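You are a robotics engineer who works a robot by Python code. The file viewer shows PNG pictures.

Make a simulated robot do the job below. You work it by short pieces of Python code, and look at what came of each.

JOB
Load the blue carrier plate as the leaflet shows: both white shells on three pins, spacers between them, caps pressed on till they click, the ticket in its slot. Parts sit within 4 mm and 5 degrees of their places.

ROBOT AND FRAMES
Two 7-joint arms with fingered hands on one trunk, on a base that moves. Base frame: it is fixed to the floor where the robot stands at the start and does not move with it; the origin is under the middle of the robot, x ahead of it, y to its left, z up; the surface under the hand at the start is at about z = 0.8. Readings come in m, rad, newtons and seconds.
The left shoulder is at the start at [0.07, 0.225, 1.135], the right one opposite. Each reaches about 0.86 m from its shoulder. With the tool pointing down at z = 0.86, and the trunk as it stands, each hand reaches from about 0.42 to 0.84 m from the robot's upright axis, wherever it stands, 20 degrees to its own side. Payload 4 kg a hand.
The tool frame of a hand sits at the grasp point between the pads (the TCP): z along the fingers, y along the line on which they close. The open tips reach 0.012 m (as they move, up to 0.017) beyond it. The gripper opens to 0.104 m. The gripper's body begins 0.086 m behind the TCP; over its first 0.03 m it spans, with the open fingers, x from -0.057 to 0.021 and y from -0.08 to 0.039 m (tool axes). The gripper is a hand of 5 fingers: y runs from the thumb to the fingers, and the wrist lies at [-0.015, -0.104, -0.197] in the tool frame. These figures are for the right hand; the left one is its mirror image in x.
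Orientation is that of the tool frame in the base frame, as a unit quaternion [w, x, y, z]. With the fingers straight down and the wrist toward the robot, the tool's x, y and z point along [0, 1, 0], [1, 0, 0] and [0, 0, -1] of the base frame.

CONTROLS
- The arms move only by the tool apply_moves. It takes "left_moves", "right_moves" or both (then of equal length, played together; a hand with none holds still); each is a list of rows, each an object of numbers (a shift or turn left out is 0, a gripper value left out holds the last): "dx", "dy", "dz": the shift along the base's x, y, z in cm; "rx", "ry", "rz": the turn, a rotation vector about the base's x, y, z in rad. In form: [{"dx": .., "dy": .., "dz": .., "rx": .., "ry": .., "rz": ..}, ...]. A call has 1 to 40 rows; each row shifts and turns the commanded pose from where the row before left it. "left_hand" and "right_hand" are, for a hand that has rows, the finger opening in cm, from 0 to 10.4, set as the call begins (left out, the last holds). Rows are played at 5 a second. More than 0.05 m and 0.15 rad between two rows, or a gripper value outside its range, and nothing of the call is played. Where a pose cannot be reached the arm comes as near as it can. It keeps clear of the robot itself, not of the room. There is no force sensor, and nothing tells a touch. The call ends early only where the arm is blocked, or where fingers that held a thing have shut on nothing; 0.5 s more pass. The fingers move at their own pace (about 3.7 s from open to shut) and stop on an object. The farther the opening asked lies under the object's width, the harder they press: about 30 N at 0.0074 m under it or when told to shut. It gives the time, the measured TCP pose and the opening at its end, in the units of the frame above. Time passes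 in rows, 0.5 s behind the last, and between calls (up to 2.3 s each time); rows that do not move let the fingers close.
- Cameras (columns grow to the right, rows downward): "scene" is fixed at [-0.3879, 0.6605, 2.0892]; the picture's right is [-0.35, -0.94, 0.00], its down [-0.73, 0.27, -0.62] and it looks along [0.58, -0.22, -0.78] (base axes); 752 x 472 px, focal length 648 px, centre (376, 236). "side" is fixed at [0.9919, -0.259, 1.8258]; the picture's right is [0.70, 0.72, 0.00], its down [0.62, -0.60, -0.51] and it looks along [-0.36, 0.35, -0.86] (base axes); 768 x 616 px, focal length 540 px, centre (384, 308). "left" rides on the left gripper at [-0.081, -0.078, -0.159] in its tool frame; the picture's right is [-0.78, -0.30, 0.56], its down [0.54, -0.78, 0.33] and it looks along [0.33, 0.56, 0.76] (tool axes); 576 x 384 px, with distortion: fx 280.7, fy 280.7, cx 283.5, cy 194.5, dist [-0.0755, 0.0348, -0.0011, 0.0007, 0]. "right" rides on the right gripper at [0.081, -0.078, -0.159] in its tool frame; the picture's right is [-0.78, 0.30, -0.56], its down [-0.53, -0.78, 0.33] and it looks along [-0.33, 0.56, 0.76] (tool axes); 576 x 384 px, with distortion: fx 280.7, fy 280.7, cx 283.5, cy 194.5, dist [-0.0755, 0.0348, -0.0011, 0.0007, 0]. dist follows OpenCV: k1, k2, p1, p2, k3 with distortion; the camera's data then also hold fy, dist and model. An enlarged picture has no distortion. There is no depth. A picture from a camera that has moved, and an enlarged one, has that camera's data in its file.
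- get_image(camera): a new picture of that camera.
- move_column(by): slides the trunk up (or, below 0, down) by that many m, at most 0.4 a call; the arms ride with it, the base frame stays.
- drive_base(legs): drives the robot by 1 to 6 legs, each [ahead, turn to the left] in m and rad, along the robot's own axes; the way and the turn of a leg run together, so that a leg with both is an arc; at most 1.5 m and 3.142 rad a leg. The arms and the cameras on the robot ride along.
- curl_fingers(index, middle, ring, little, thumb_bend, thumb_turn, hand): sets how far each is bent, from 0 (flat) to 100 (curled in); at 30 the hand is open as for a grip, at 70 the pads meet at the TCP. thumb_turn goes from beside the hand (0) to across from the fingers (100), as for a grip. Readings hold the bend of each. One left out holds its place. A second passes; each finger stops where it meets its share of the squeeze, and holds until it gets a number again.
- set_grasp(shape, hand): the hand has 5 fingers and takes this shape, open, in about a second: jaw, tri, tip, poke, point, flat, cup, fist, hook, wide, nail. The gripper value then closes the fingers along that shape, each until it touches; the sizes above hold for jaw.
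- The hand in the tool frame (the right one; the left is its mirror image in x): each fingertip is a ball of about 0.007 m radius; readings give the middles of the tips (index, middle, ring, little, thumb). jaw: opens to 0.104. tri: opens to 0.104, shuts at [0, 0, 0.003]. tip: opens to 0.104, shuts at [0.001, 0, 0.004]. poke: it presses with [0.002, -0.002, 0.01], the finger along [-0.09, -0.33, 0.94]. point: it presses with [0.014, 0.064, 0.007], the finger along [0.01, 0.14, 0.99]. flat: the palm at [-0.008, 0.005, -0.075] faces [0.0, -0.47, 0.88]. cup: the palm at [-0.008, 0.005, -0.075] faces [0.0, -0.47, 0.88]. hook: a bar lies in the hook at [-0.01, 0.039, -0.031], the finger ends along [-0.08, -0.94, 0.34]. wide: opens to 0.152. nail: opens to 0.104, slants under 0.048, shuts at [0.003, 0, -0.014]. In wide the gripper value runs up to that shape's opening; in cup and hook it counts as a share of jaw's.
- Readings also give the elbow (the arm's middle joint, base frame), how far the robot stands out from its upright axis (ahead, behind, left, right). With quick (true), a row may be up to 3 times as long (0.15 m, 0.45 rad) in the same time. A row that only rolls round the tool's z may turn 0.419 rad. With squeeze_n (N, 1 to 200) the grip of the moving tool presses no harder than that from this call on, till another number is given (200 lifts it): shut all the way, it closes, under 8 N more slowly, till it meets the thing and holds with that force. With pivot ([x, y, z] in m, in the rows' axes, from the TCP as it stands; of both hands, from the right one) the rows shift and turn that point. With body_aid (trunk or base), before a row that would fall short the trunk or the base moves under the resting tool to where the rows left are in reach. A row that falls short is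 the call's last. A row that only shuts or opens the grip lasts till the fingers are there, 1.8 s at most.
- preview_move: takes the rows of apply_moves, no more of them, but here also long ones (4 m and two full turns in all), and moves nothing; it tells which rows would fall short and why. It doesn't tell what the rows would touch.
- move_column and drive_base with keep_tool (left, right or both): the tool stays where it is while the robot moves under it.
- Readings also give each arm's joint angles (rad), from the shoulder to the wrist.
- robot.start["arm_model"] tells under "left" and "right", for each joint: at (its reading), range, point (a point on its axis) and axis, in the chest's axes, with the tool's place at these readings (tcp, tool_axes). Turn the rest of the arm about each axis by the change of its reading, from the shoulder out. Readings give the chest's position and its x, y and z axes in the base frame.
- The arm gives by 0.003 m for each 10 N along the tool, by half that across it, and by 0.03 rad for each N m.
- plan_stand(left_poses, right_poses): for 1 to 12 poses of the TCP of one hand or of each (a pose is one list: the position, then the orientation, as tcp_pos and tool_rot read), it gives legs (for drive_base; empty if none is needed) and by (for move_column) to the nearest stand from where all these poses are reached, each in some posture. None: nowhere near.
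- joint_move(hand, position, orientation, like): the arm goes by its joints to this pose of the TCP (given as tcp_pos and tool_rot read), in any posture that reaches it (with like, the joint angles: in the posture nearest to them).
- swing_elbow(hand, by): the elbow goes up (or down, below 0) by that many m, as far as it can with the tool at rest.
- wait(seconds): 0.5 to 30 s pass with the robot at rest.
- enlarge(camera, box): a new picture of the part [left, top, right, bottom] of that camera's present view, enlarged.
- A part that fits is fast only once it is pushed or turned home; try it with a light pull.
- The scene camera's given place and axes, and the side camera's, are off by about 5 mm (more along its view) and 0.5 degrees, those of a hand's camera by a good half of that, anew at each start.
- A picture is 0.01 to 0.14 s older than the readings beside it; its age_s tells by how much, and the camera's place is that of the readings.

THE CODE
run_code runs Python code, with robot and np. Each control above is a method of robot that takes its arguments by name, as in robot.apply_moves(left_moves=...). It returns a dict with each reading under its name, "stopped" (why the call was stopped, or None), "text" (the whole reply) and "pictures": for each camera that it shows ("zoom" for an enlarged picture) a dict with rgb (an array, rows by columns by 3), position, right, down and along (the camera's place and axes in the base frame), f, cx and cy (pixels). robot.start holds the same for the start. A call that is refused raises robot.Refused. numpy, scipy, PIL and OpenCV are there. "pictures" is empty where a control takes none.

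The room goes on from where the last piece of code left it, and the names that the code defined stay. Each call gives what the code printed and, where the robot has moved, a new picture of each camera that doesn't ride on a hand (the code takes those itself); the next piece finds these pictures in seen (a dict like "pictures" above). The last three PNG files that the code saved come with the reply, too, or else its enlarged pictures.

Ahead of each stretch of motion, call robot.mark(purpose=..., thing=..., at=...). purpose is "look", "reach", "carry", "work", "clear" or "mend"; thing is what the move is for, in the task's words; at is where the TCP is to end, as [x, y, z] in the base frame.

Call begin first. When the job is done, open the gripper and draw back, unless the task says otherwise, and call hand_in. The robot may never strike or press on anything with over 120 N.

Request:
begin()

```text
The code runs in /workdir/runs/start0.
time: 0.0
left_tcp_pos: [0.4905, 0.2328, 1.041]
left_tool_rot: [-0.001, 0.707, 0.707, 0.0]
left_gripper_width: 0.1039
left_shape: jaw
left_bend: [30.0, 30.0, 30.0, 30.0, 30.0, 97.0]
left_fingertips: [[-0.0063, 0.058, 0.0028], [0.0111, 0.0583, 0.0038], [0.0268, 0.0601, 0.0003], [0.0423, 0.0573, -0.0185], [0.0002, -0.0595, 0.0013]]
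left_joint angles: [0.997, 0.738, -0.45, 2.176, 0.916, -2.009, 0.799]
left_elbow: [0.2901, 0.4425, 1.016]
right_tcp_pos: [0.5883, -0.1211, 1.1394]
right_tool_rot: [0.001, 0.708, 0.706, -0.001]
right_gripper_width: 0.1037
right_shape: jaw
right_bend: [30.0, 30.0, 30.0, 30.0, 30.0, 97.0]
right_fingertips: [[0.0048, 0.0583, 0.0029], [-0.011, 0.0592, 0.0038], [-0.0292, 0.0594, 0.0007], [-0.043, 0.0562, -0.0186], [-0.0006, -0.059, 0.0018]]
right_joint angles: [1.702, 0.529, -1.117, 1.634, -2.007, 1.756, -2.18]
right_elbow: [0.3598, -0.3732, 1.1813]
trunk travel left (down, up): [-0.63, 0.31]
robot x, y, heading: [-0.0021, -0.0043, -0.0]
stands out: [0.664, 0.27, 0.519, 0.454]
chest position: [0.0006, -0.0009, 1.1357]
chest axes: [[1.0, 0.0, -0.0002], [0.0, 1.0, -0.0001], [0.0002, 0.0001, 1.0]]
at 0 s; pictures: scene, side
```

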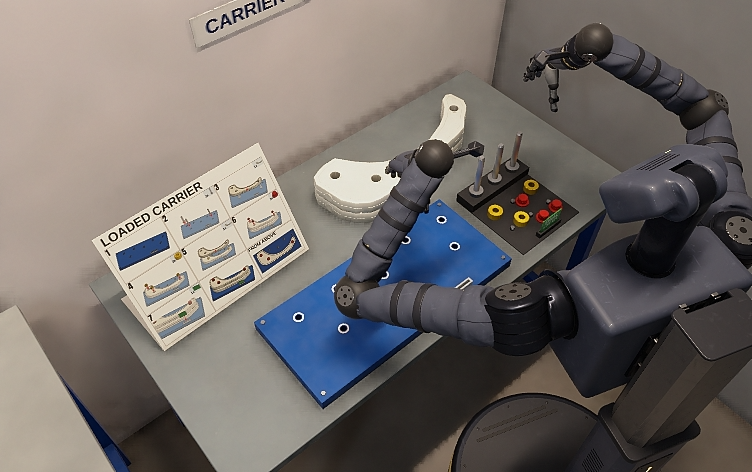

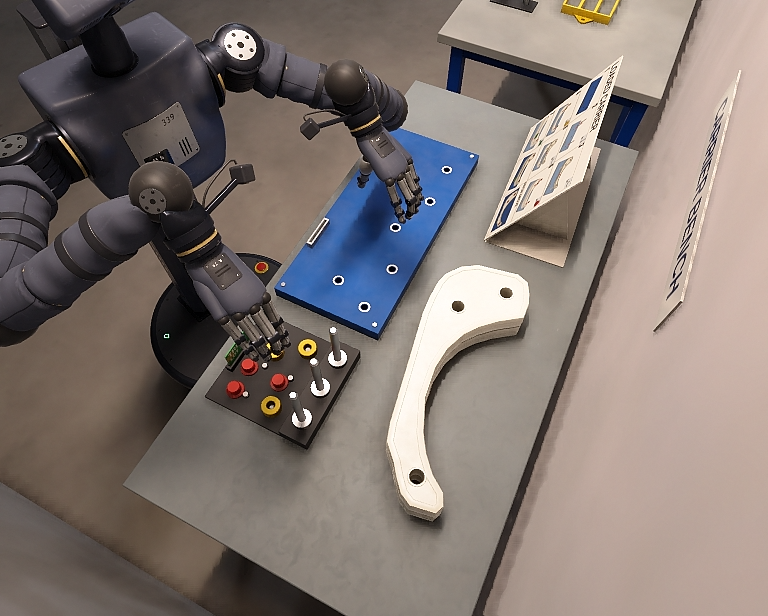

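```python
from PIL import Image
import json
print({k:(v if k not in('pictures','text') else '...') for k,v in robot.start.items()})
def save(p,name): Image.fromarray(p['rgb']).save(name)
r=robot.enlarge(camera='scene',box=[85,135,320,355]); z=r['pictures']['zoom']; print(z['rgb'].shape,{k:v for k,v in z.items() if k!='rgb'}); save(z,'leaf.png')
```

```text
{'stopped': None, 'text': '...', 'time': 0.0, 'left_tcp_pos': [0.4905, 0.2328, 1.041], 'left_tool_rot': [-0.001, 0.707, 0.707, 0.0], 'left_gripper_width': 0.1039, 'left_shape': 'jaw', 'left_bend': [30.0, 30.0, 30.0, 30.0, 30.0, 97.0], 'left_fingertips': [[-0.0063, 0.058, 0.0028], [0.0111, 0.0583, 0.0038], [0.0268, 0.0601, 0.0003], [0.0423, 0.0573, -0.0185], [0.0002, -0.0595, 0.0013]], 'left_joint angles': [0.997, 0.738, -0.45, 2.176, 0.916, -2.009, 0.799], 'left_elbow': [0.2901, 0.4425, 1.016], 'right_tcp_pos': [0.5883, -0.1211, 1.1394], 'right_tool_rot': [0.001, 0.708, 0.706, -0.001], 'right_gripper_width': 0.1037, 'right_shape': 'jaw', 'right_bend': [30.0, 30.0, 30.0, 30.0, 30.0, 97.0], 'right_fingertips': [[0.0048, 0.0583, 0.0029], [-0.011, 0.0592, 0.0038], [-0.0292, 0.0594, 0.0007], [-0.043, 0.0562, -0.0186], [-0.0006, -0.059, 0.0018]], 'right_joint angles': [1.702, 0.529, -1.117, 1.634, -2.007, 1.756, -2.18], 'right_elbow': [0.3598, -0.3732, 1.1813], 'trunk travel left (down, up)': [-0.63, 0.31], 'robot x, y, heading': [-0.0021, -0.0043, -0.0], 'stands out': [0.664, 0.27, 0.519, 0.454], 'chest position': [0.0006, -0.0009, 1.1357], 'chest axes': [[1.0, 0.0, -0.0002], [0.0, 1.0, -0.0001], [0.0002, 0.0001, 1.0]], 'pictures': '...', 'arm_model': {'left': {'at': [0.99641, 0.73793, -0.45082, 2.17695, 0.9163, -2.00922, 0.79849], 'range': [[-1.15192, 2.96706], [-0.40143, 2.56563], [-2.56563, 2.56563], [0.03491, 2.51327],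 [-2.86234, 2.86234], [-2.00713, 2.00713], [-3.00197, 3.00197]], 'point': [[0.0698, 0.1549, 0.0001], [0.0698, 0.2249, 0.0001], [0.1313, 0.2915, -0.0397], [0.2895, 0.4405, -0.1206], [0.3329, 0.3836, -0.049], [0.3856, 0.2469, 0.1026], [0.4187, 0.247, 0.0586]], 'axis': [[0.0, -1.0, -0.0001], [0.5432, 0.0, 0.8396], [-0.6212, -0.6728, 0.4018], [0.2718, -0.6659, -0.6947], [-0.2501, 0.6482, -0.7192], [-0.5718, -0.6984, -0.4306], [-0.6013, -0.0004, 0.799]], 'slides': [False, False, False, False, False, False, False], 'tcp': [0.4899, 0.232, -0.0947], 'tool_axes': [[-0.0009, 1.0, -0.0002], [1.0, 0.0009, -0.0007], [-0.0007, -0.0002, -1.0]]}, 'right': {'at': [1.70117, 0.52971, -1.11753, 1.63328, -2.00626, 1.75528, -2.18044], 'range': [[-1.15192, 2.96706], [-0.40143, 2.56563], [-2.56563, 2.56563], [0.03491, 2.51327], [-2.86234, 2.86234], [-2.00713, 2.00713], [-3.00197, 3.00197]], 'point': [[0.0698, -0.1551, 0.0001], [0.0698, -0.2251, 0.0001], [0.1545, -0.2751, 0.0112], [0.36, -0.3763, 0.047], [0.4112, -0.3054, 0.098], [0.4827, -0.1356, 0.2003], [0.5158, -0.1356, 0.1564]], 'axis': [[0.0, -1.0, -0.0001], [0.1302, 0.0001, -0.9915], [0.8556, -0.5052, 0.1124], [-0.3364, -0.3779, 0.8625], [0.3391, 0.8059, 0.4854], [-0.6546, 0.5727, -0.4935], [0.602, 0.0, -0.7985]], 'slides': [False, False, False, False, False, False, False], 'tcp': [0.5872, -0.1206, 0.0031], 'tool_axes': [[0.0001, 1.0, 0.0001], [1.0, -0.0001, 0.0002], [0.0002, 0.0001, -1.0]]}}}
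(472, 752, 3) {'position': array([-0.3879,  0.6605,  2.0892]), 'right': array([-0.3486, -0.9373,  0.    ]), 'down': array([-0.7325,  0.2724, -0.6239]), 'along': array([ 0.5848, -0.2175, -0.7815]), 'f': 1391.1, 'cx': 748.2, 'cy': 216.7, 'age_s': 0.017}
at 0 s; pictures: leaf.png
```

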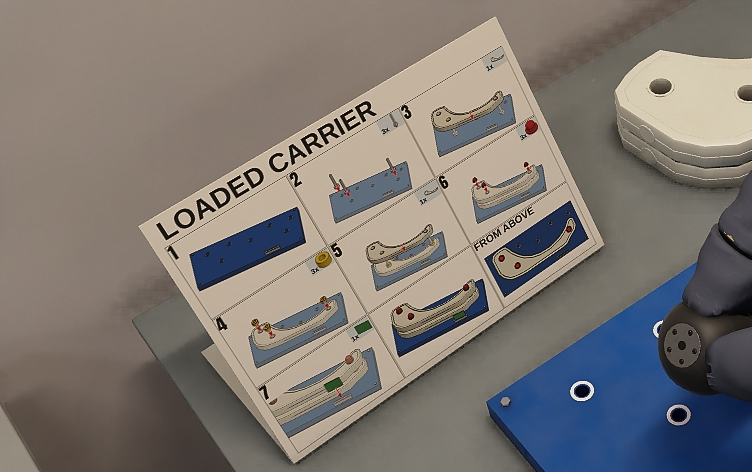

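```python
def zoom(cam,box,name=None):
    r=robot.enlarge(camera=cam,box=box); z=r['pictures']['zoom']
    if name: save(z,name)
    return z
zoom('scene',[105,195,230,275],'a.png')
zoom('scene',[185,150,310,230],'b.png')
zoom('scene',[190,220,315,300],'c.png');
```

```text
at 0 s; pictures: a.png, b.png, c.png
```

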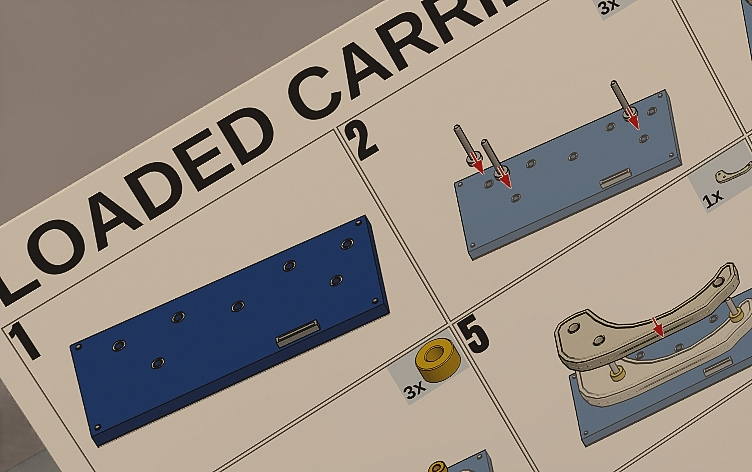

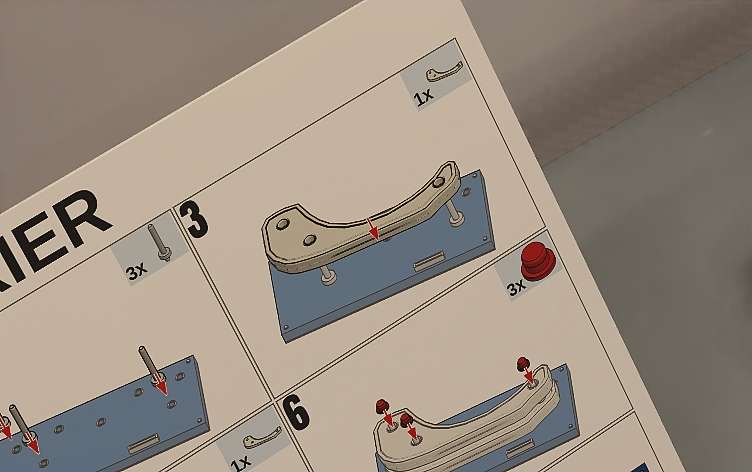

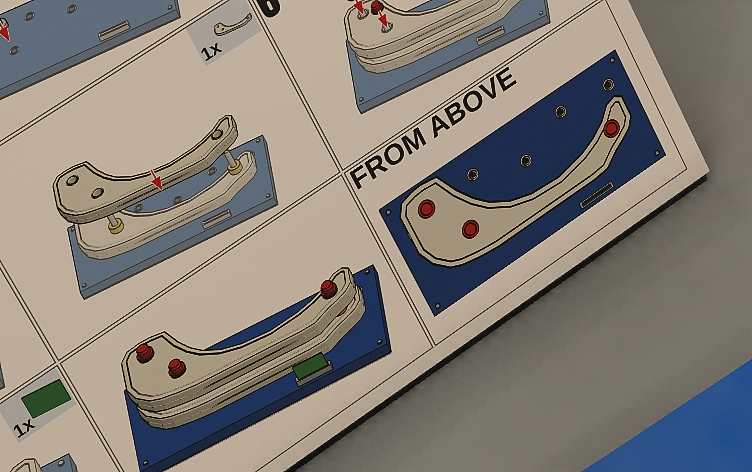

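```python
zoom('scene',[125,260,250,345],'a.png')
zoom('scene',[440,120,600,260],'b.png')
zoom('side',[195,300,375,455],'c.png');
```

```text
at 0 s; pictures: a.png, b.png, c.png
```

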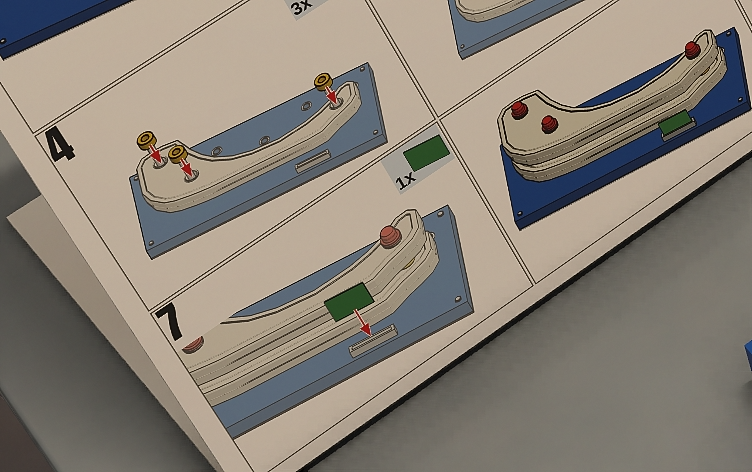

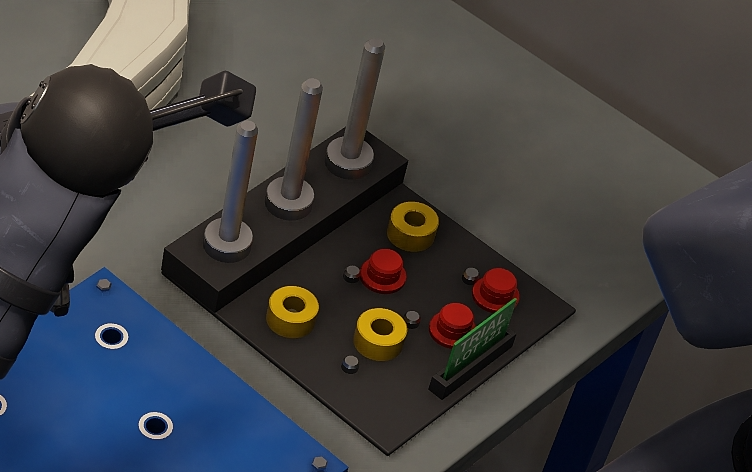

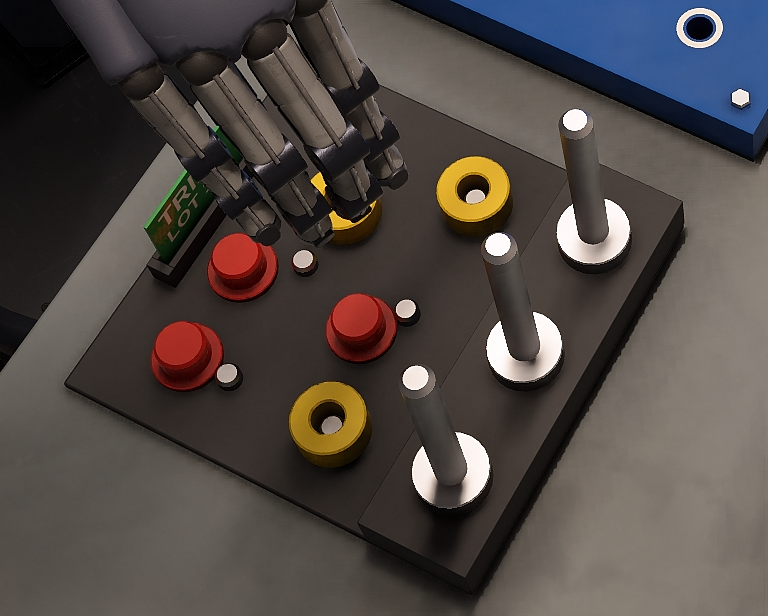

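```python
zoom('side',[340,250,560,530],'a.png')
zoom('scene',[300,80,490,235],'b.png')
zoom('side',[265,120,490,345],'c.png');
```

```text
at 0 s; pictures: a.png, b.png, c.png
```

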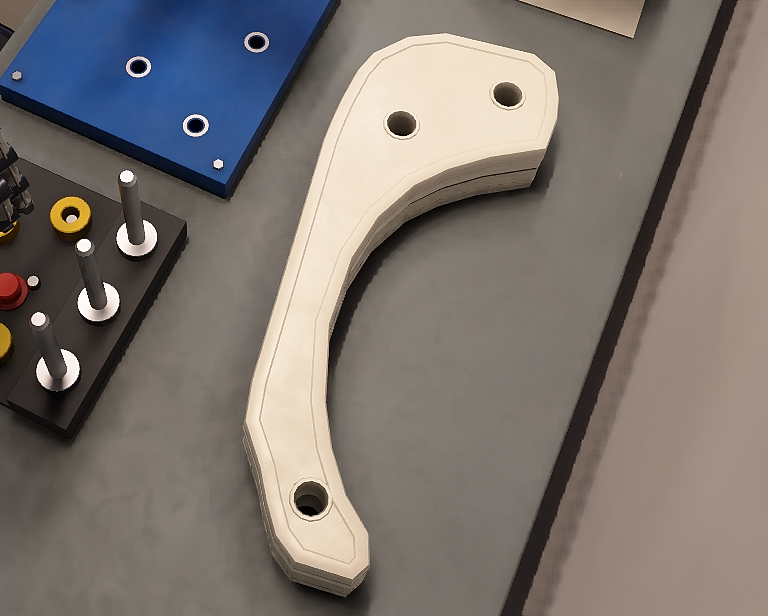

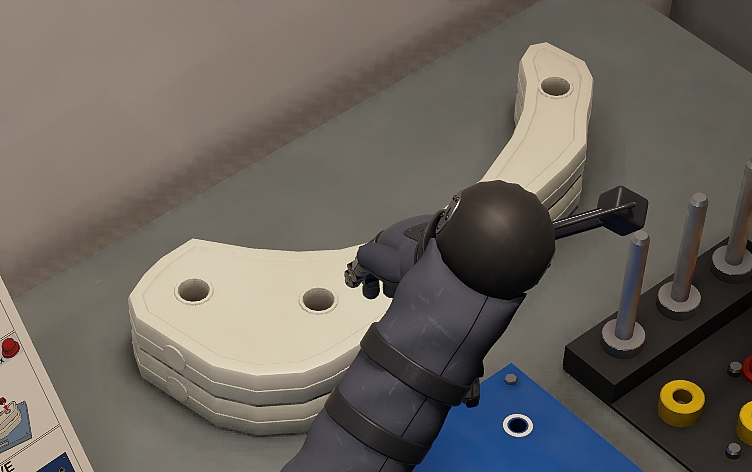

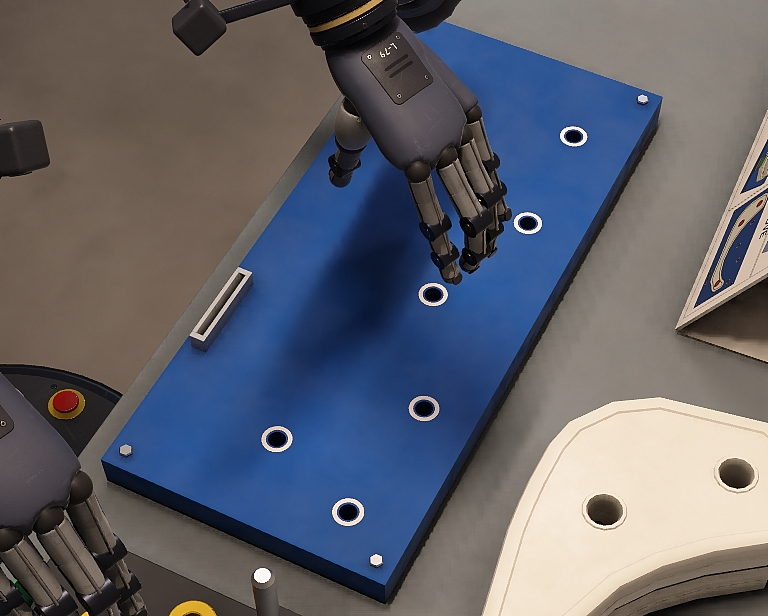

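```python
for c in ['left','right']:
    p=robot.get_image(camera=c)['pictures'][c]; save(p,c+'.png'); print({k:v for k,v in p.items() if k!='rgb'})
```

```text
{'position': array([0.4135, 0.1525, 1.2   ]), 'right': array([-0.2961, -0.7759, -0.557 ]), 'down': array([-0.7774,  0.5345, -0.3316]), 'along': array([ 0.555 ,  0.3349, -0.7614]), 'f': 280.7, 'cx': 283.5, 'cy': 194.5, 'fy': 280.7, 'dist': array([-0.0755,  0.0348, -0.0011,  0.0007,  0.    ]), 'model': 'radial', 'age_s': 0.017}
{'position': array([ 0.5089, -0.0406,  1.2976]), 'right': array([ 0.2951, -0.7761,  0.5572]), 'down': array([-0.777 , -0.5343, -0.3327]), 'along': array([ 0.556 , -0.3348, -0.7607]), 'f': 280.7, 'cx': 283.5, 'cy': 194.5, 'fy': 280.7, 'dist': array([-0.0755,  0.0348, -0.0011,  0.0007,  0.    ]), 'model': 'radial', 'age_s': 0.041}
at 0 s; pictures: left.png, right.png
```

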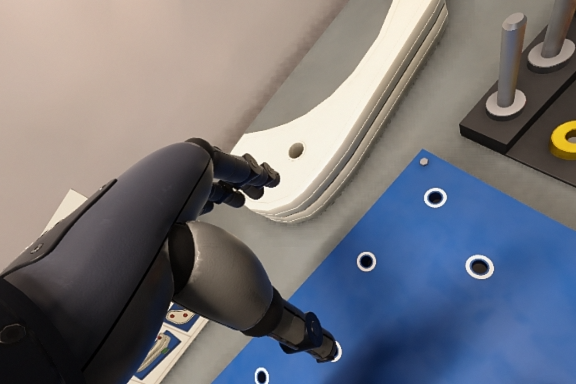

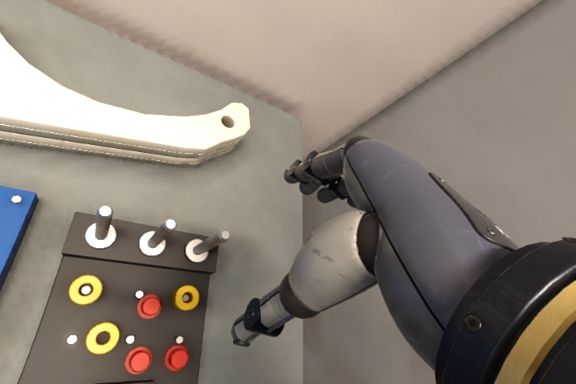

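```python
import cv2
from scipy.spatial.transform import Rotation as Rot
from scipy.optimize import least_squares
np.set_printoptions(precision=4,suppress=True,linewidth=150)
def Rcam(p):
    R=np.array([p['right'],p['down'],p['along']],float).T
    u,s,vt=np.linalg.svd(R); return u@vt
def nrm(p,uv):
    uv=np.array(uv,float).reshape(-1,2)
    if 'dist' in p and p.get('dist') is not None:
        K=np.array([[p['f'],0,p['cx']],[0,p.get('fy',p['f']),p['cy']],[0,0,1]])
        n=cv2.undistortPointsIter(uv.reshape(-1,1,2),K,np.array(p['dist'],float),None,None,(3,50,1e-9)).reshape(-1,2)
    else:
        n=(uv-[p['cx'],p['cy']])/p['f']
    return n
def ray(p,uv):
    n=nrm(p,uv)[0]; d=Rcam(p)@np.array([n[0],n[1],1]); return np.array(p['position'],float),d/np.linalg.norm(d)
def onz(p,uv,z):
    o,d=ray(p,uv); return o+d*(z-o[2])/d[2]
def proj(p,X):
    X=np.array(X,float); c=(X.reshape(-1,3)-p['position'])@Rcam(p); n=c[:,:2]/c[:,2:]
    if 'dist' in p and p.get('dist') is not None:
        k1,k2,p1,p2,k3=p['dist']; x,y=n.T; r2=x*x+y*y; s=1+k1*r2+k2*r2**2+k3*r2**3
        n=np.c_[x*s+2*p1*x*y+p2*(r2+2*x*x), y*s+p1*(r2+2*y*y)+2*p2*x*y]
    o=n*p['f']+[p['cx'],p['cy']]
    return o[0] if X.ndim==1 else o
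def tri(*obs):
    A=np.zeros((3,3));b=np.zeros(3);rs=[]
    for p,uv in obs:
        o,d=ray(p,uv); M=np.eye(3)-np.outer(d,d); A+=M;b+=M@o; rs.append((o,M))
    X=np.linalg.solve(A,b); return X,[round(float(np.linalg.norm(M@(X-o))),4) for o,M in rs]
S0=robot.start['pictures']['scene']; D0=robot.start['pictures']['side']
L0=robot.get_image(camera='left')['pictures']['left']; R0=robot.get_image(camera='right')['pictures']['right']
print({k:v for k,v in D0.items() if k!='rgb'})
print('hole C', tri((S0,(454.5,246.5)),(D0,(338,280.3)),(L0,(479.5,266.5))))
print('hole corner', tri((S0,(441,219.8)),(D0,(364,307)),(L0,(435,197.5))))
print('hole 6', tri((S0,(405.5,240.5)),(D0,(392,269)),(L0,(366,261.5))))
print('hole A', tri((S0,(298.5,317)),(D0,(446.5,170))))
print('pin1 top', tri((S0,(481.7,158)),(D0,(333,330)),(L0,(515,19)),(R0,(105,212))))
print('pin2 top', tri((S0,(501,145.5)),(D0,(314,361.5)),(R0,(170,225))))
print('pin3 top', tri((S0,(519.5,134)),(D0,(293,395)),(R0,(224,236))))
print('shell B', tri((S0,(376,178)),(D0,(457.7,306.3)),(L0,(296,150))))
print('shell A', tri((S0,(335,175.5)),(D0,(506,293))))
print('shell C', tri((S0,(454,108.5)),(D0,(416.7,476.5)),(R0,(228,121))))
```

```text
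{'position': array([ 0.9919, -0.259 ,  1.8258]), 'right': array([0.6979, 0.7162, 0.    ]), 'down': array([ 0.6173, -0.6016, -0.507 ]), 'along': array([-0.3631,  0.3539, -0.8619]), 'f': 540.2, 'cx': 384.0, 'cy': 308.0, 'age_s': 0.036}
hole C (array([0.4539, 0.1317, 0.828 ]), [0.0092, 0.006, 0.0038])
hole corner (array([0.545 , 0.1268, 0.8279]), [0.0099, 0.0072, 0.0043])
hole 6 (array([0.5152, 0.2398, 0.8268]), [0.0064, 0.0067, 0.002])
hole A (array([0.3938, 0.5516, 0.8269]), [0.0053, 0.0053])
pin1 top (array([0.5995, 0.0018, 0.9594]), [0.0125, 0.0056, 0.007, 0.0023])
pin2 top (array([ 0.6232, -0.0621,  0.9548]), [0.0095, 0.0074, 0.0044])
pin3 top (array([ 0.6458, -0.1279,  0.9545]), [0.0106, 0.0077, 0.0048])
shell B (array([0.699 , 0.2481, 0.877 ]), [0.0081, 0.0082, 0.0057])
shell A (array([0.7441, 0.3468, 0.8706]), [0.0063, 0.0063])
shell C (array([ 0.8786, -0.0578,  0.8761]), [0.0104, 0.0086, 0.0068])
at 0 s; pictures: none, as the robot has not moved
```

```python
zoom('right',[20,200,240,384],'a.png')
zoom('left',[400,0,576,170],'b.png')
zoom('scene',[478,170,578,245],'c.png');
```

```text
at 0 s; pictures: a.png, b.png, c.png
```

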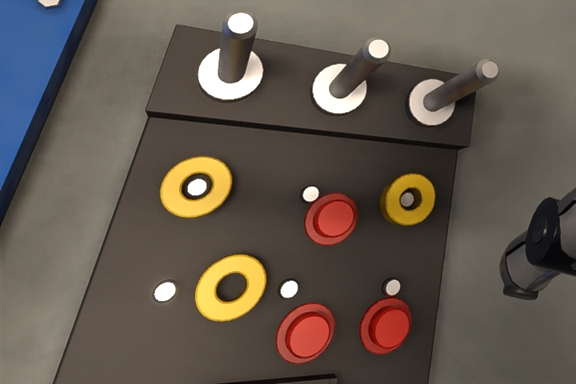

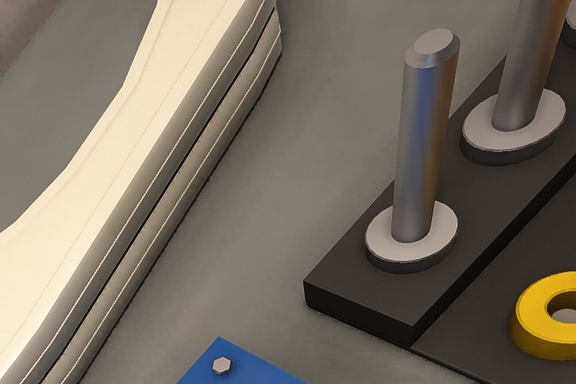

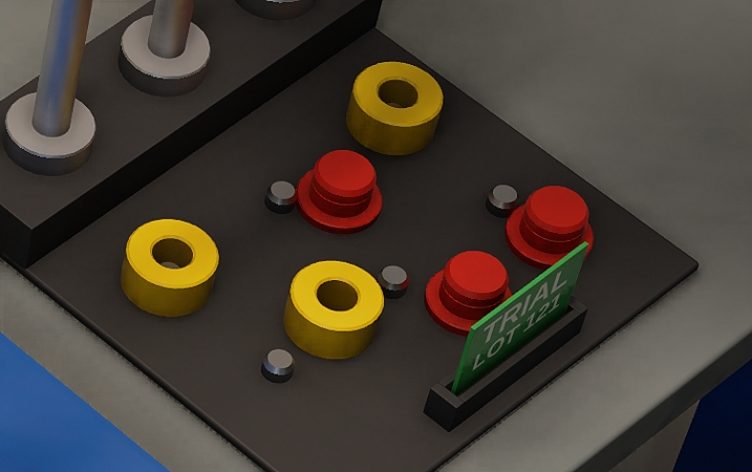

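```python
SZ={'scene':(752,472),'side':(768,616),'left':(576,384),'right':(576,384)}
corr={c:np.zeros(6) for c in SZ}
def fix(p,cam=None,c=None):
    cam=cam or p['cam']; c=corr[cam] if c is None else c
    R=Rcam(p); q=dict(p); q['position']=np.array(p['position'])+R@c[3:]
    R2=R@Rot.from_rotvec(c[:3]).as_matrix(); q['right'],q['down'],q['along']=R2.T; return q
for p,c in((S0,'scene'),(D0,'side'),(L0,'left'),(R0,'right')): p['cam']=c
def mkobs(name,p,uv,sig_px):
    return dict(name=name,cam=p['cam'],pos=np.array(p['position'],float),R=Rcam(p),n=nrm(p,uv)[0],sig=sig_px/p['f'])
man={'hC':[(S0,(454.5,246.5)),(D0,(338,280.3)),(L0,(479.5,266.5))],
'h7':[(S0,(441,219.8)),(D0,(364,307)),(L0,(435,197.5))],
'h5':[(S0,(405.5,240.5)),(D0,(392,269)),(L0,(366,261.5))],
'hA':[(S0,(298.5,317)),(D0,(446.5,170))],
'h3':[(L0,(261.5,377)),(D0,(430,201.7))],
'p1':[(S0,(481.7,158)),(D0,(333,330)),(L0,(515,19)),(R0,(105,212))],
'p2':[(S0,(501,145.5)),(D0,(314,361.5)),(R0,(170,225))],
'p3':[(S0,(519.5,134)),(D0,(293,395)),(R0,(224,236))],
'sB':[(S0,(376,178)),(D0,(457.7,306.3)),(L0,(296,150))],
'sA':[(S0,(335,175.5)),(D0,(506,293))],
'sC':[(S0,(454,108.5)),(D0,(416.7,476.5)),(R0,(228,121))],
'y1':[(S0,(495.5,210)),(D0,(307.5,347.5)),(R0,(85.5,290))],
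'y3':[(S0,(531.5,185)),(D0,(271,405)),(R0,(187,298))],
'bolt':[(S0,(439.3,204.5)),(D0,(375,325)),(R0,(16.5,199)),(L0,(424,161))]}
obs0=[mkobs(n,p,uv,0.7) for n,l in man.items() for p,uv in l]
def otri(ol):
    A=np.zeros((3,3));b=np.zeros(3)
    for o in ol:
        c=corr[o['cam']]; R=o['R']@Rot.from_rotvec(c[:3]).as_matrix(); pos=o['pos']+o['R']@c[3:]
        d=R@np.r_[o['n'],1]; d/=np.linalg.norm(d); M=np.eye(3)-np.outer(d,d); A+=M; b+=M@pos
    return np.linalg.solve(A+1e-9*np.eye(3),b)
def BA(obs,known={},extra=None,init={},verbose=True):
    names=sorted({o['name'] for o in obs}); cams=list(SZ)
    X0=[known[n][0] if n in known else (init[n] if n in init else otri([o for o in obs if o['name']==n])) for n in names]
    x0=np.r_[np.concatenate([corr[c] for c in cams]),np.ravel(X0)]
    ci=np.array([cams.index(o['cam']) for o in obs]); pi=np.array([names.index(o['name']) for o in obs])
    Rs=np.array([o['R'] for o in obs]); ps=np.array([o['pos'] for o in obs]); ns=np.array([o['n'] for o in obs]); sg=np.array([o['sig'] for o in obs])
    pr=np.array([[.007]*3+[.004,.004,.008]]*2+[[.004]*3+[.0025,.0025,.004]]*2).ravel()
    def rp(x):
        C=x[:24].reshape(4,6); X=x[24:].reshape(-1,3)
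        dR=Rot.from_rotvec(C[:,:3]).as_matrix()
        l=np.einsum('nji,nj->ni',Rs,X[pi]-ps)-C[ci,3:]
        l=np.einsum('nji,nj->ni',dR[ci],l)
        return (l[:,:2]/l[:,2:]-ns),l[:,2]
    def f(x):
        X=x[24:].reshape(-1,3); e,_=rp(x)
        r=[(e/sg[:,None]).ravel(),x[:24]/pr]
        for n,(K,s) in known.items():
            if n in names: r.append((X[names.index(n)]-K)/s)
        if extra: r.append(np.array(extra(dict(zip(names,X)))))
        return np.concatenate(r)
    s=least_squares(f,x0,loss='soft_l1',f_scale=2.0,x_scale=0.001)
    cov=np.linalg.inv(s.jac.T@s.jac); sd=np.sqrt(np.diag(cov))
    for i,c in enumerate(cams): corr[c]=s.x[6*i:6*i+6].copy()
    P=dict(zip(names,s.x[24:].reshape(-1,3))); e,d=rp(s.x)
    if verbose:
        for i,c in enumerate(cams): print(c,corr[c],sd[6*i:6*i+6])
        for j,n in enumerate(names): print(n,P[n],'sd',np.round(sd[24+3*j:27+3*j]*1000,1),'res mm',[(obs[k]['cam'][:2],round(float(np.linalg.norm(e[k])*d[k]*1000),1)) for k in range(len(obs)) if pi[k]==j])
    return P
P=BA(obs0)
```

```text
scene [ 0.005   0.0065  0.0045  0.0016 -0.0009 -0.0022] [0.0027 0.0027 0.0038 0.0038 0.0038 0.0069]
side [ 0.0034  0.0024 -0.0025  0.0007 -0.0012 -0.0014] [0.0036 0.0033 0.0042 0.0033 0.0035 0.0051]
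left [ 0.0003  0.0006 -0.0009  0.0007 -0.0005  0.0041] [0.0035 0.0036 0.0034 0.002  0.002  0.003 ]
right [-0.0012 -0.0011 -0.0005 -0.0003  0.0002 -0.0029] [0.0035 0.0035 0.0033 0.002  0.0019 0.0031]
bolt [0.5923 0.1086 0.8417] sd [2.7 2.2 4. ] res mm [('sc', 0.5), ('si', 0.9), ('ri', 0.3), ('le', 0.2)]
h3 [0.4381 0.4402 0.8393] sd [2.8 4.5 6. ] res mm [('le', 0.1), ('si', 0.3)]
h5 [0.5149 0.2353 0.8401] sd [2.7 2.4 4.4] res mm [('sc', 0.8), ('si', 0.2), ('le', 0.2)]
h7 [0.5437 0.1242 0.84  ] sd [2.7 2.2 4.3] res mm [('sc', 1.1), ('si', 0.7), ('le', 0.0)]
hA [0.3959 0.5445 0.8407] sd [3.3 3.4 4.9] res mm [('sc', 0.2), ('si', 0.3)]
hC [0.4545 0.1293 0.8402] sd [2.5 2.2 4.4] res mm [('sc', 0.4), ('si', 0.3), ('le', 0.1)]
p1 [0.5972 0.0008 0.9666] sd [2.5 2.1 3.4] res mm [('sc', 1.1), ('si', 0.4), ('le', 0.1), ('ri', 0.1)]
p2 [ 0.6203 -0.064   0.9655] sd [2.6 2.2 3.7] res mm [('sc', 0.5), ('si', 0.3), ('ri', 0.2)]
p3 [ 0.6428 -0.1293  0.9641] sd [2.7 2.3 3.7] res mm [('sc', 0.5), ('si', 0.2), ('ri', 0.1)]
sA [0.7436 0.3387 0.8864] sd [3.4 3.  4.3] res mm [('sc', 0.1), ('si', 0.1)]
sB [0.6961 0.2433 0.8877] sd [3.1 2.4 3.9] res mm [('sc', 0.3), ('si', 0.5), ('le', 0.2)]
sC [ 0.8736 -0.0603  0.8882] sd [3.6 2.5 4.2] res mm [('sc', 0.7), ('si', 0.3), ('ri', 0.6)]
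y1 [ 0.5299 -0.0231  0.8329] sd [2.6 2.3 4.5] res mm [('sc', 0.2), ('si', 0.3), ('ri', 0.1)]
y3 [ 0.5756 -0.1535  0.8323] sd [2.7 2.6 4.6] res mm [('sc', 0.8), ('si', 0.2), ('ri', 0.2)]
at 0 s; pictures: none, as the robot has not moved
```

```python
from scipy.ndimage import map_coordinates, gaussian_filter
cur={'scene':S0,'side':D0,'left':L0,'right':R0}
def grab(cam):
    p=robot.get_image(camera=cam)['pictures'][cam]; p['cam']=cam; cur[cam]=p; return p
def zoom_at(cam,X,half=0.02,maxs=6):
    p=fix(cur[cam]); X=np.array(X,float); W,H=SZ[cam]
    if (X-p['position'])@p['along']<0.02: return None
    uv=proj(p,X)
    if not(0<uv[0]<W and 0<uv[1]<H): return None
    pts=proj(p,X+half*np.array([[1,0,0],[-1,0,0],[0,1,0],[0,-1,0],[.7,.7,0],[-.7,.7,0],[.7,-.7,0],[-.7,-.7,0],[0,0,1],[0,0,-1]]))
    e=np.abs(pts-uv).max(0); s=min(maxs,W/2/e[0],H/2/e[1]); s=max(s,1.01); w,h=W/s/2,H/s/2
    cx=np.clip(uv[0],w,W-w); cy=np.clip(uv[1],h,H-h)
    z=zoom(cam,[int(round(cx-w)),int(round(cy-h)),int(round(cx+w)),int(round(cy+h))]); z['cam']=cam; return z
def rect(z,X,half=0.02,n=200):
    # top-down: image up=+x, image left=+y
    g=np.linspace(half,-half,n); XX,YY=np.meshgrid(g,g,indexing='ij')
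    uv=proj(fix(z),np.c_[XX.ravel()+X[0],YY.ravel()+X[1],np.full(n*n,X[2])]).astype(np.float32).reshape(n,n,2)
    return cv2.remap(z['rgb'],uv[...,0],uv[...,1],cv2.INTER_CUBIC)
def fitc(z,X,r0,pol=-1,win=0.002,ch=None,fixr=False,arc=None,iters=3):
    # pol=-1: bright inside
    p=fix(z); im=z['rgb'].astype(float); im=im.mean(2) if ch is None else im@np.array(ch,float); im=gaussian_filter(im,0.7)
    c=np.array(X,float); r=r0; th=np.linspace(0,2*np.pi,90,endpoint=False) if arc is None else np.linspace(arc[0],arc[1],60)
    for it in range(iters):
        rr=np.linspace(r-win,r+win,61)
        pts=np.stack([c[0]+np.outer(np.cos(th),rr),c[1]+np.outer(np.sin(th),rr),np.full((len(th),61),c[2])],-1)
        uv=proj(p,pts.reshape(-1,3)); v=map_coordinates(im,[uv[:,1],uv[:,0]],order=3,mode='nearest').reshape(len(th),61)
        g=np.gradient(v,axis=1); g=np.abs(g) if pol==0 else g*pol
        k=g.argmax(1); w=g.max(1); E=pts[np.arange(len(th)),k,:2]; ok=(w>0.25*np.percentile(w,75))&(k>1)&(k<59)
        if ok.sum()<10: return None
        s=least_squares(lambda x:np.linalg.norm(E[ok]-x[:2],axis=1)-(r0 if fixr else x[2]),np.r_[c[:2],r],loss='cauchy',f_scale=0.0002,x_scale=.001)
        c[:2]=s.x[:2]; r=r0 if fixr else s.x[2]; win=max(win*0.6,0.0008)
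    return c,r,float((np.abs(s.fun)<0.0003).sum()/len(th))
def tile(z,X,fit=None,half=0.02,n=200,label=''):
    im=rect(z,X,half,n).copy()
    if fit is not None:
        c,r=fit[:2]; k=(n-1)/(2*half); cv2.circle(im,(int(((X[1]-c[1])*k+(n-1)/2)*16),int(((X[0]-c[0])*k+(n-1)/2)*16)),int(r*k*16),(0,255,0),1,cv2.LINE_AA,4)
    cv2.putText(im,label,(2,12),0,0.4,(255,0,255),1); return im
def montage(ts,name,cols=6):
    ts=list(ts)
    while len(ts)%cols: ts.append(np.zeros_like(ts[0]))
    Image.fromarray(np.vstack([np.hstack(ts[i:i+cols]) for i in range(0,len(ts),cols)])).save(name)
P['hB']=onz(fix(S0),(343.5,328),0.840); P['h4']=onz(fix(D0),(395,227.6),0.840)
Z={};T=[];obs=[]
def meas(name,cam,X,r0,pol=-1,win=0.002,sig=0.6,half=0.02,minq=0.6,**k):
    z=zoom_at(cam,X,half)
    if z is None: return None
    f=fitc(z,X,r0,pol,win,**k); Z[name,cam]=z
    T.append(tile(z,X,f,half,label=f'{name} {cam} '+('' if f is None else f'r{f[1]*1000:.1f} q{f[2]:.2f}')))
    if f is None or f[2]<minq: return None
    o=mkobs(name,z,proj(fix(z),f[0]),sig); o['r']=f[1]; o['c']=f[0]; o['sig']=max(o['sig'],0.00015 if cam in('scene','side') else 0.0008); return o
for n in ['hA','hB','hC','h3','h4','h5','h7']:
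    for cam in SZ:
        o=meas(n,cam,P[n],0.0125,win=0.003,ch=[1,0,0])
        if o: obs.append(o)
montage(T,'a.png');T=[]
for n in ['p1','p2','p3']:
    for cam in SZ:
        o=meas(n,cam,P[n],0.0045,win=0.002)
        if o: obs.append(o)
for n in ['sA','sB','sC']:
    for cam in SZ:
        o=meas(n,cam,P[n],0.012,pol=1,win=0.003)
        if o: obs.append(o)
montage(T,'b.png');T=[]
```

```text
at 0 s; pictures: a.png, b.png
```

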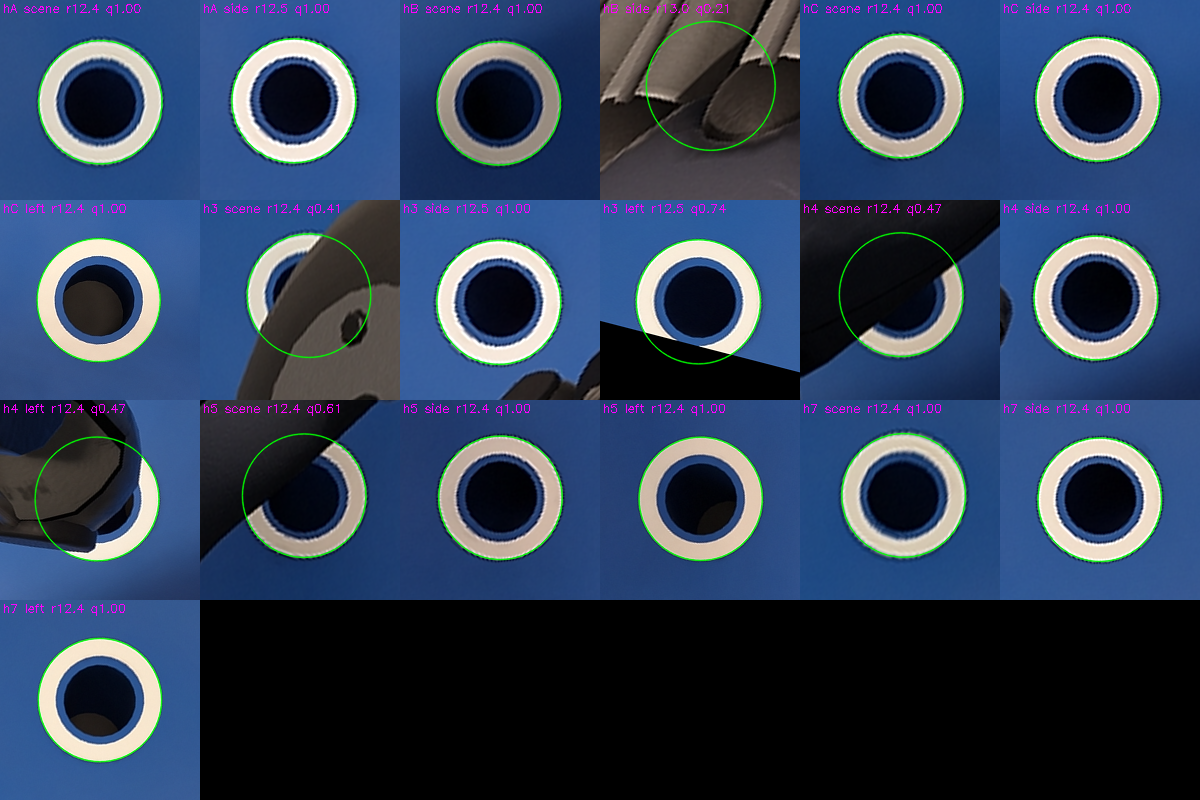

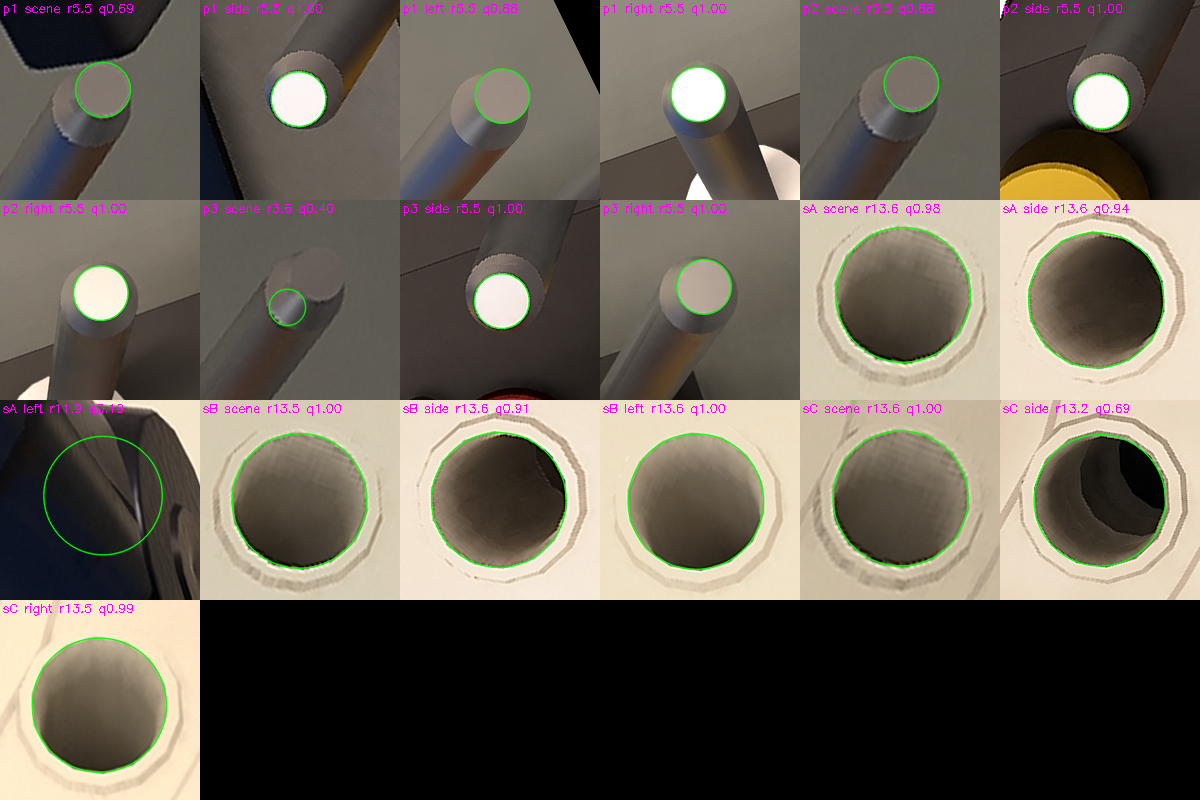

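```python
def lev(Pd):
    r=[]
    for grp in (['hA','hB','hC','h3','h4','h5','h7'],['p1','p2','p3'],['sA','sB','sC'],['y1','y2','y3'],['c1','c2','c3'],['k1','k2','k3'],['t1','t2','t3','t4']):
        g=[Pd[n][2] for n in grp if n in Pd]
        if len(g)>1: r+=list((np.array(g)-np.mean(g))/0.0001)
    return r
P.update(BA(obs,extra=lev,init=P))
for n,uv,zz in [('y1',(85.5,290),.833),('y2',(102.5,338.5),.833),('y3',(187,298),.833),('c1',(151,306),.838),('c2',(139.5,361),.838),('c3',(178.5,357.5),.838),('t1',(72,339.5),.822),('t2',(130.5,339.5),.822),('t3',(179,340),.822),('t4',(139.5,294.5),.822)]:
    P[n]=onz(fix(R0),uv,zz)
for i in '123': P['k'+i]=np.r_[P['p'+i][:2],0.855]
print(tri((fix(R0),(151,306)),(fix(D0),(279.3,379.5))))
print(tri((fix(R0),(100.5,235)),(fix(D0),(337.5,357.7))))
print(tri((fix(R0),(139.5,294.5)),(fix(D0),(290.5,378))))
```

```text
scene [ 0.0033  0.0045  0.0071  0.003  -0.0022 -0.0039] [0.0017 0.0019 0.0021 0.0032 0.0029 0.0062]
side [ 0.0011  0.0027 -0.002   0.0016 -0.0022 -0.0009] [0.0017 0.0022 0.0023 0.0026 0.0028 0.0042]
left [ 0.0013  0.0029  0.      0.0005 -0.0001  0.0072] [0.0026 0.0026 0.0021 0.0018 0.0018 0.0027]
right [-0.0009 -0.0029 -0.0006 -0.      0.0006 -0.0026] [0.0025 0.0031 0.0029 0.0019 0.0018 0.0026]
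h3 [0.4394 0.4404 0.8375] sd [2.5 2.5 3.4] res mm [('si', 0.0), ('le', 0.1)]
h4 [0.4381 0.3241 0.8375] sd [2.4 2.1 3.4] res mm [('si', 0.0)]
h5 [0.5164 0.2358 0.8375] sd [2.4 1.9 3.4] res mm [('sc', 0.0), ('si', 0.0), ('le', 0.0)]
h7 [0.5448 0.1247 0.8375] sd [2.4 1.8 3.4] res mm [('sc', 0.0), ('si', 0.0), ('le', 0.0)]
hA [0.397  0.5464 0.8375] sd [2.6 2.8 3.4] res mm [('sc', 0.1), ('si', 0.1)]
hB [0.3333 0.4609 0.8375] sd [2.5 2.5 3.4] res mm [('sc', 0.0)]
hC [0.4555 0.1303 0.8375] sd [2.3 1.8 3.4] res mm [('sc', 0.1), ('si', 0.0), ('le', 0.1)]
p1 [0.5985 0.0014 0.9651] sd [2.3 1.8 3. ] res mm [('sc', 0.1), ('si', 0.0), ('le', 0.0), ('ri', 0.1)]
p2 [ 0.6215 -0.0642  0.9651] sd [2.4 1.9 3. ] res mm [('sc', 0.0), ('si', 0.0), ('ri', 0.1)]
p3 [ 0.6445 -0.1298  0.9651] sd [2.4 2.1 3. ] res mm [('si', 0.0), ('ri', 0.1)]
sA [0.7451 0.3396 0.8849] sd [2.8 2.3 3.2] res mm [('sc', 0.0), ('si', 0.0)]
sB [0.6971 0.2444 0.8849] sd [2.7 2.  3.2] res mm [('sc', 0.0), ('si', 0.0), ('le', 0.1)]
sC [ 0.8746 -0.0599  0.8849] sd [3.1 2.1 3.3] res mm [('sc', 0.1), ('si', 0.1), ('ri', 0.2)]
(array([ 0.5449, -0.1093,  0.829 ]), [0.0012, 0.0012])
(array([0.598 , 0.0016, 0.8477]), [0.0, 0.0])
(array([ 0.5533, -0.0886,  0.8172]), [0.0003, 0.0003])
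at 0 s; pictures: none, as the robot has not moved
```

```python
for n,uv,zz in [('y1',(85.5,290),.830),('y2',(102.5,338.5),.830),('y3',(187,298),.830),('c1',(151,306),.832),('c2',(139.5,361),.832),('c3',(178.5,357.5),.832),('t1',(72,339.5),.817),('t2',(130.5,339.5),.817),('t3',(179,340),.817),('t4',(139.5,294.5),.817)]:
    P[n]=onz(fix(R0),uv,zz)
for i in '123': P['k'+i]=np.r_[P['p'+i][:2],0.8477]
T=[];o2=[]
for n in ['y1','y2','y3']:
    for cam in ['scene','side','right']:
        o=meas(n,cam,P[n],0.0185,win=0.003,half=0.03,ch=[1,1,-1]); o2.append(o)
for n in ['c1','c2','c3']:
    for cam in ['scene','side','right']:
        o=meas(n,cam,P[n],0.012,win=0.002,half=0.03,ch=[1,0,0]); o2.append(o)
montage(T,'a.png');T=[]
for n in ['k1','k2','k3']:
    for cam in SZ:
        o=meas(n,cam,P[n],0.0185,win=0.003,half=0.03); o2.append(o)
for n in ['t1','t2','t3','t4']:
    for cam in ['scene','side','right']:
        o=meas(n,cam,P[n],0.005,win=0.002); o2.append(o)
montage(T,'b.png');T=[]
```

```text
at 0 s; pictures: a.png, b.png
```

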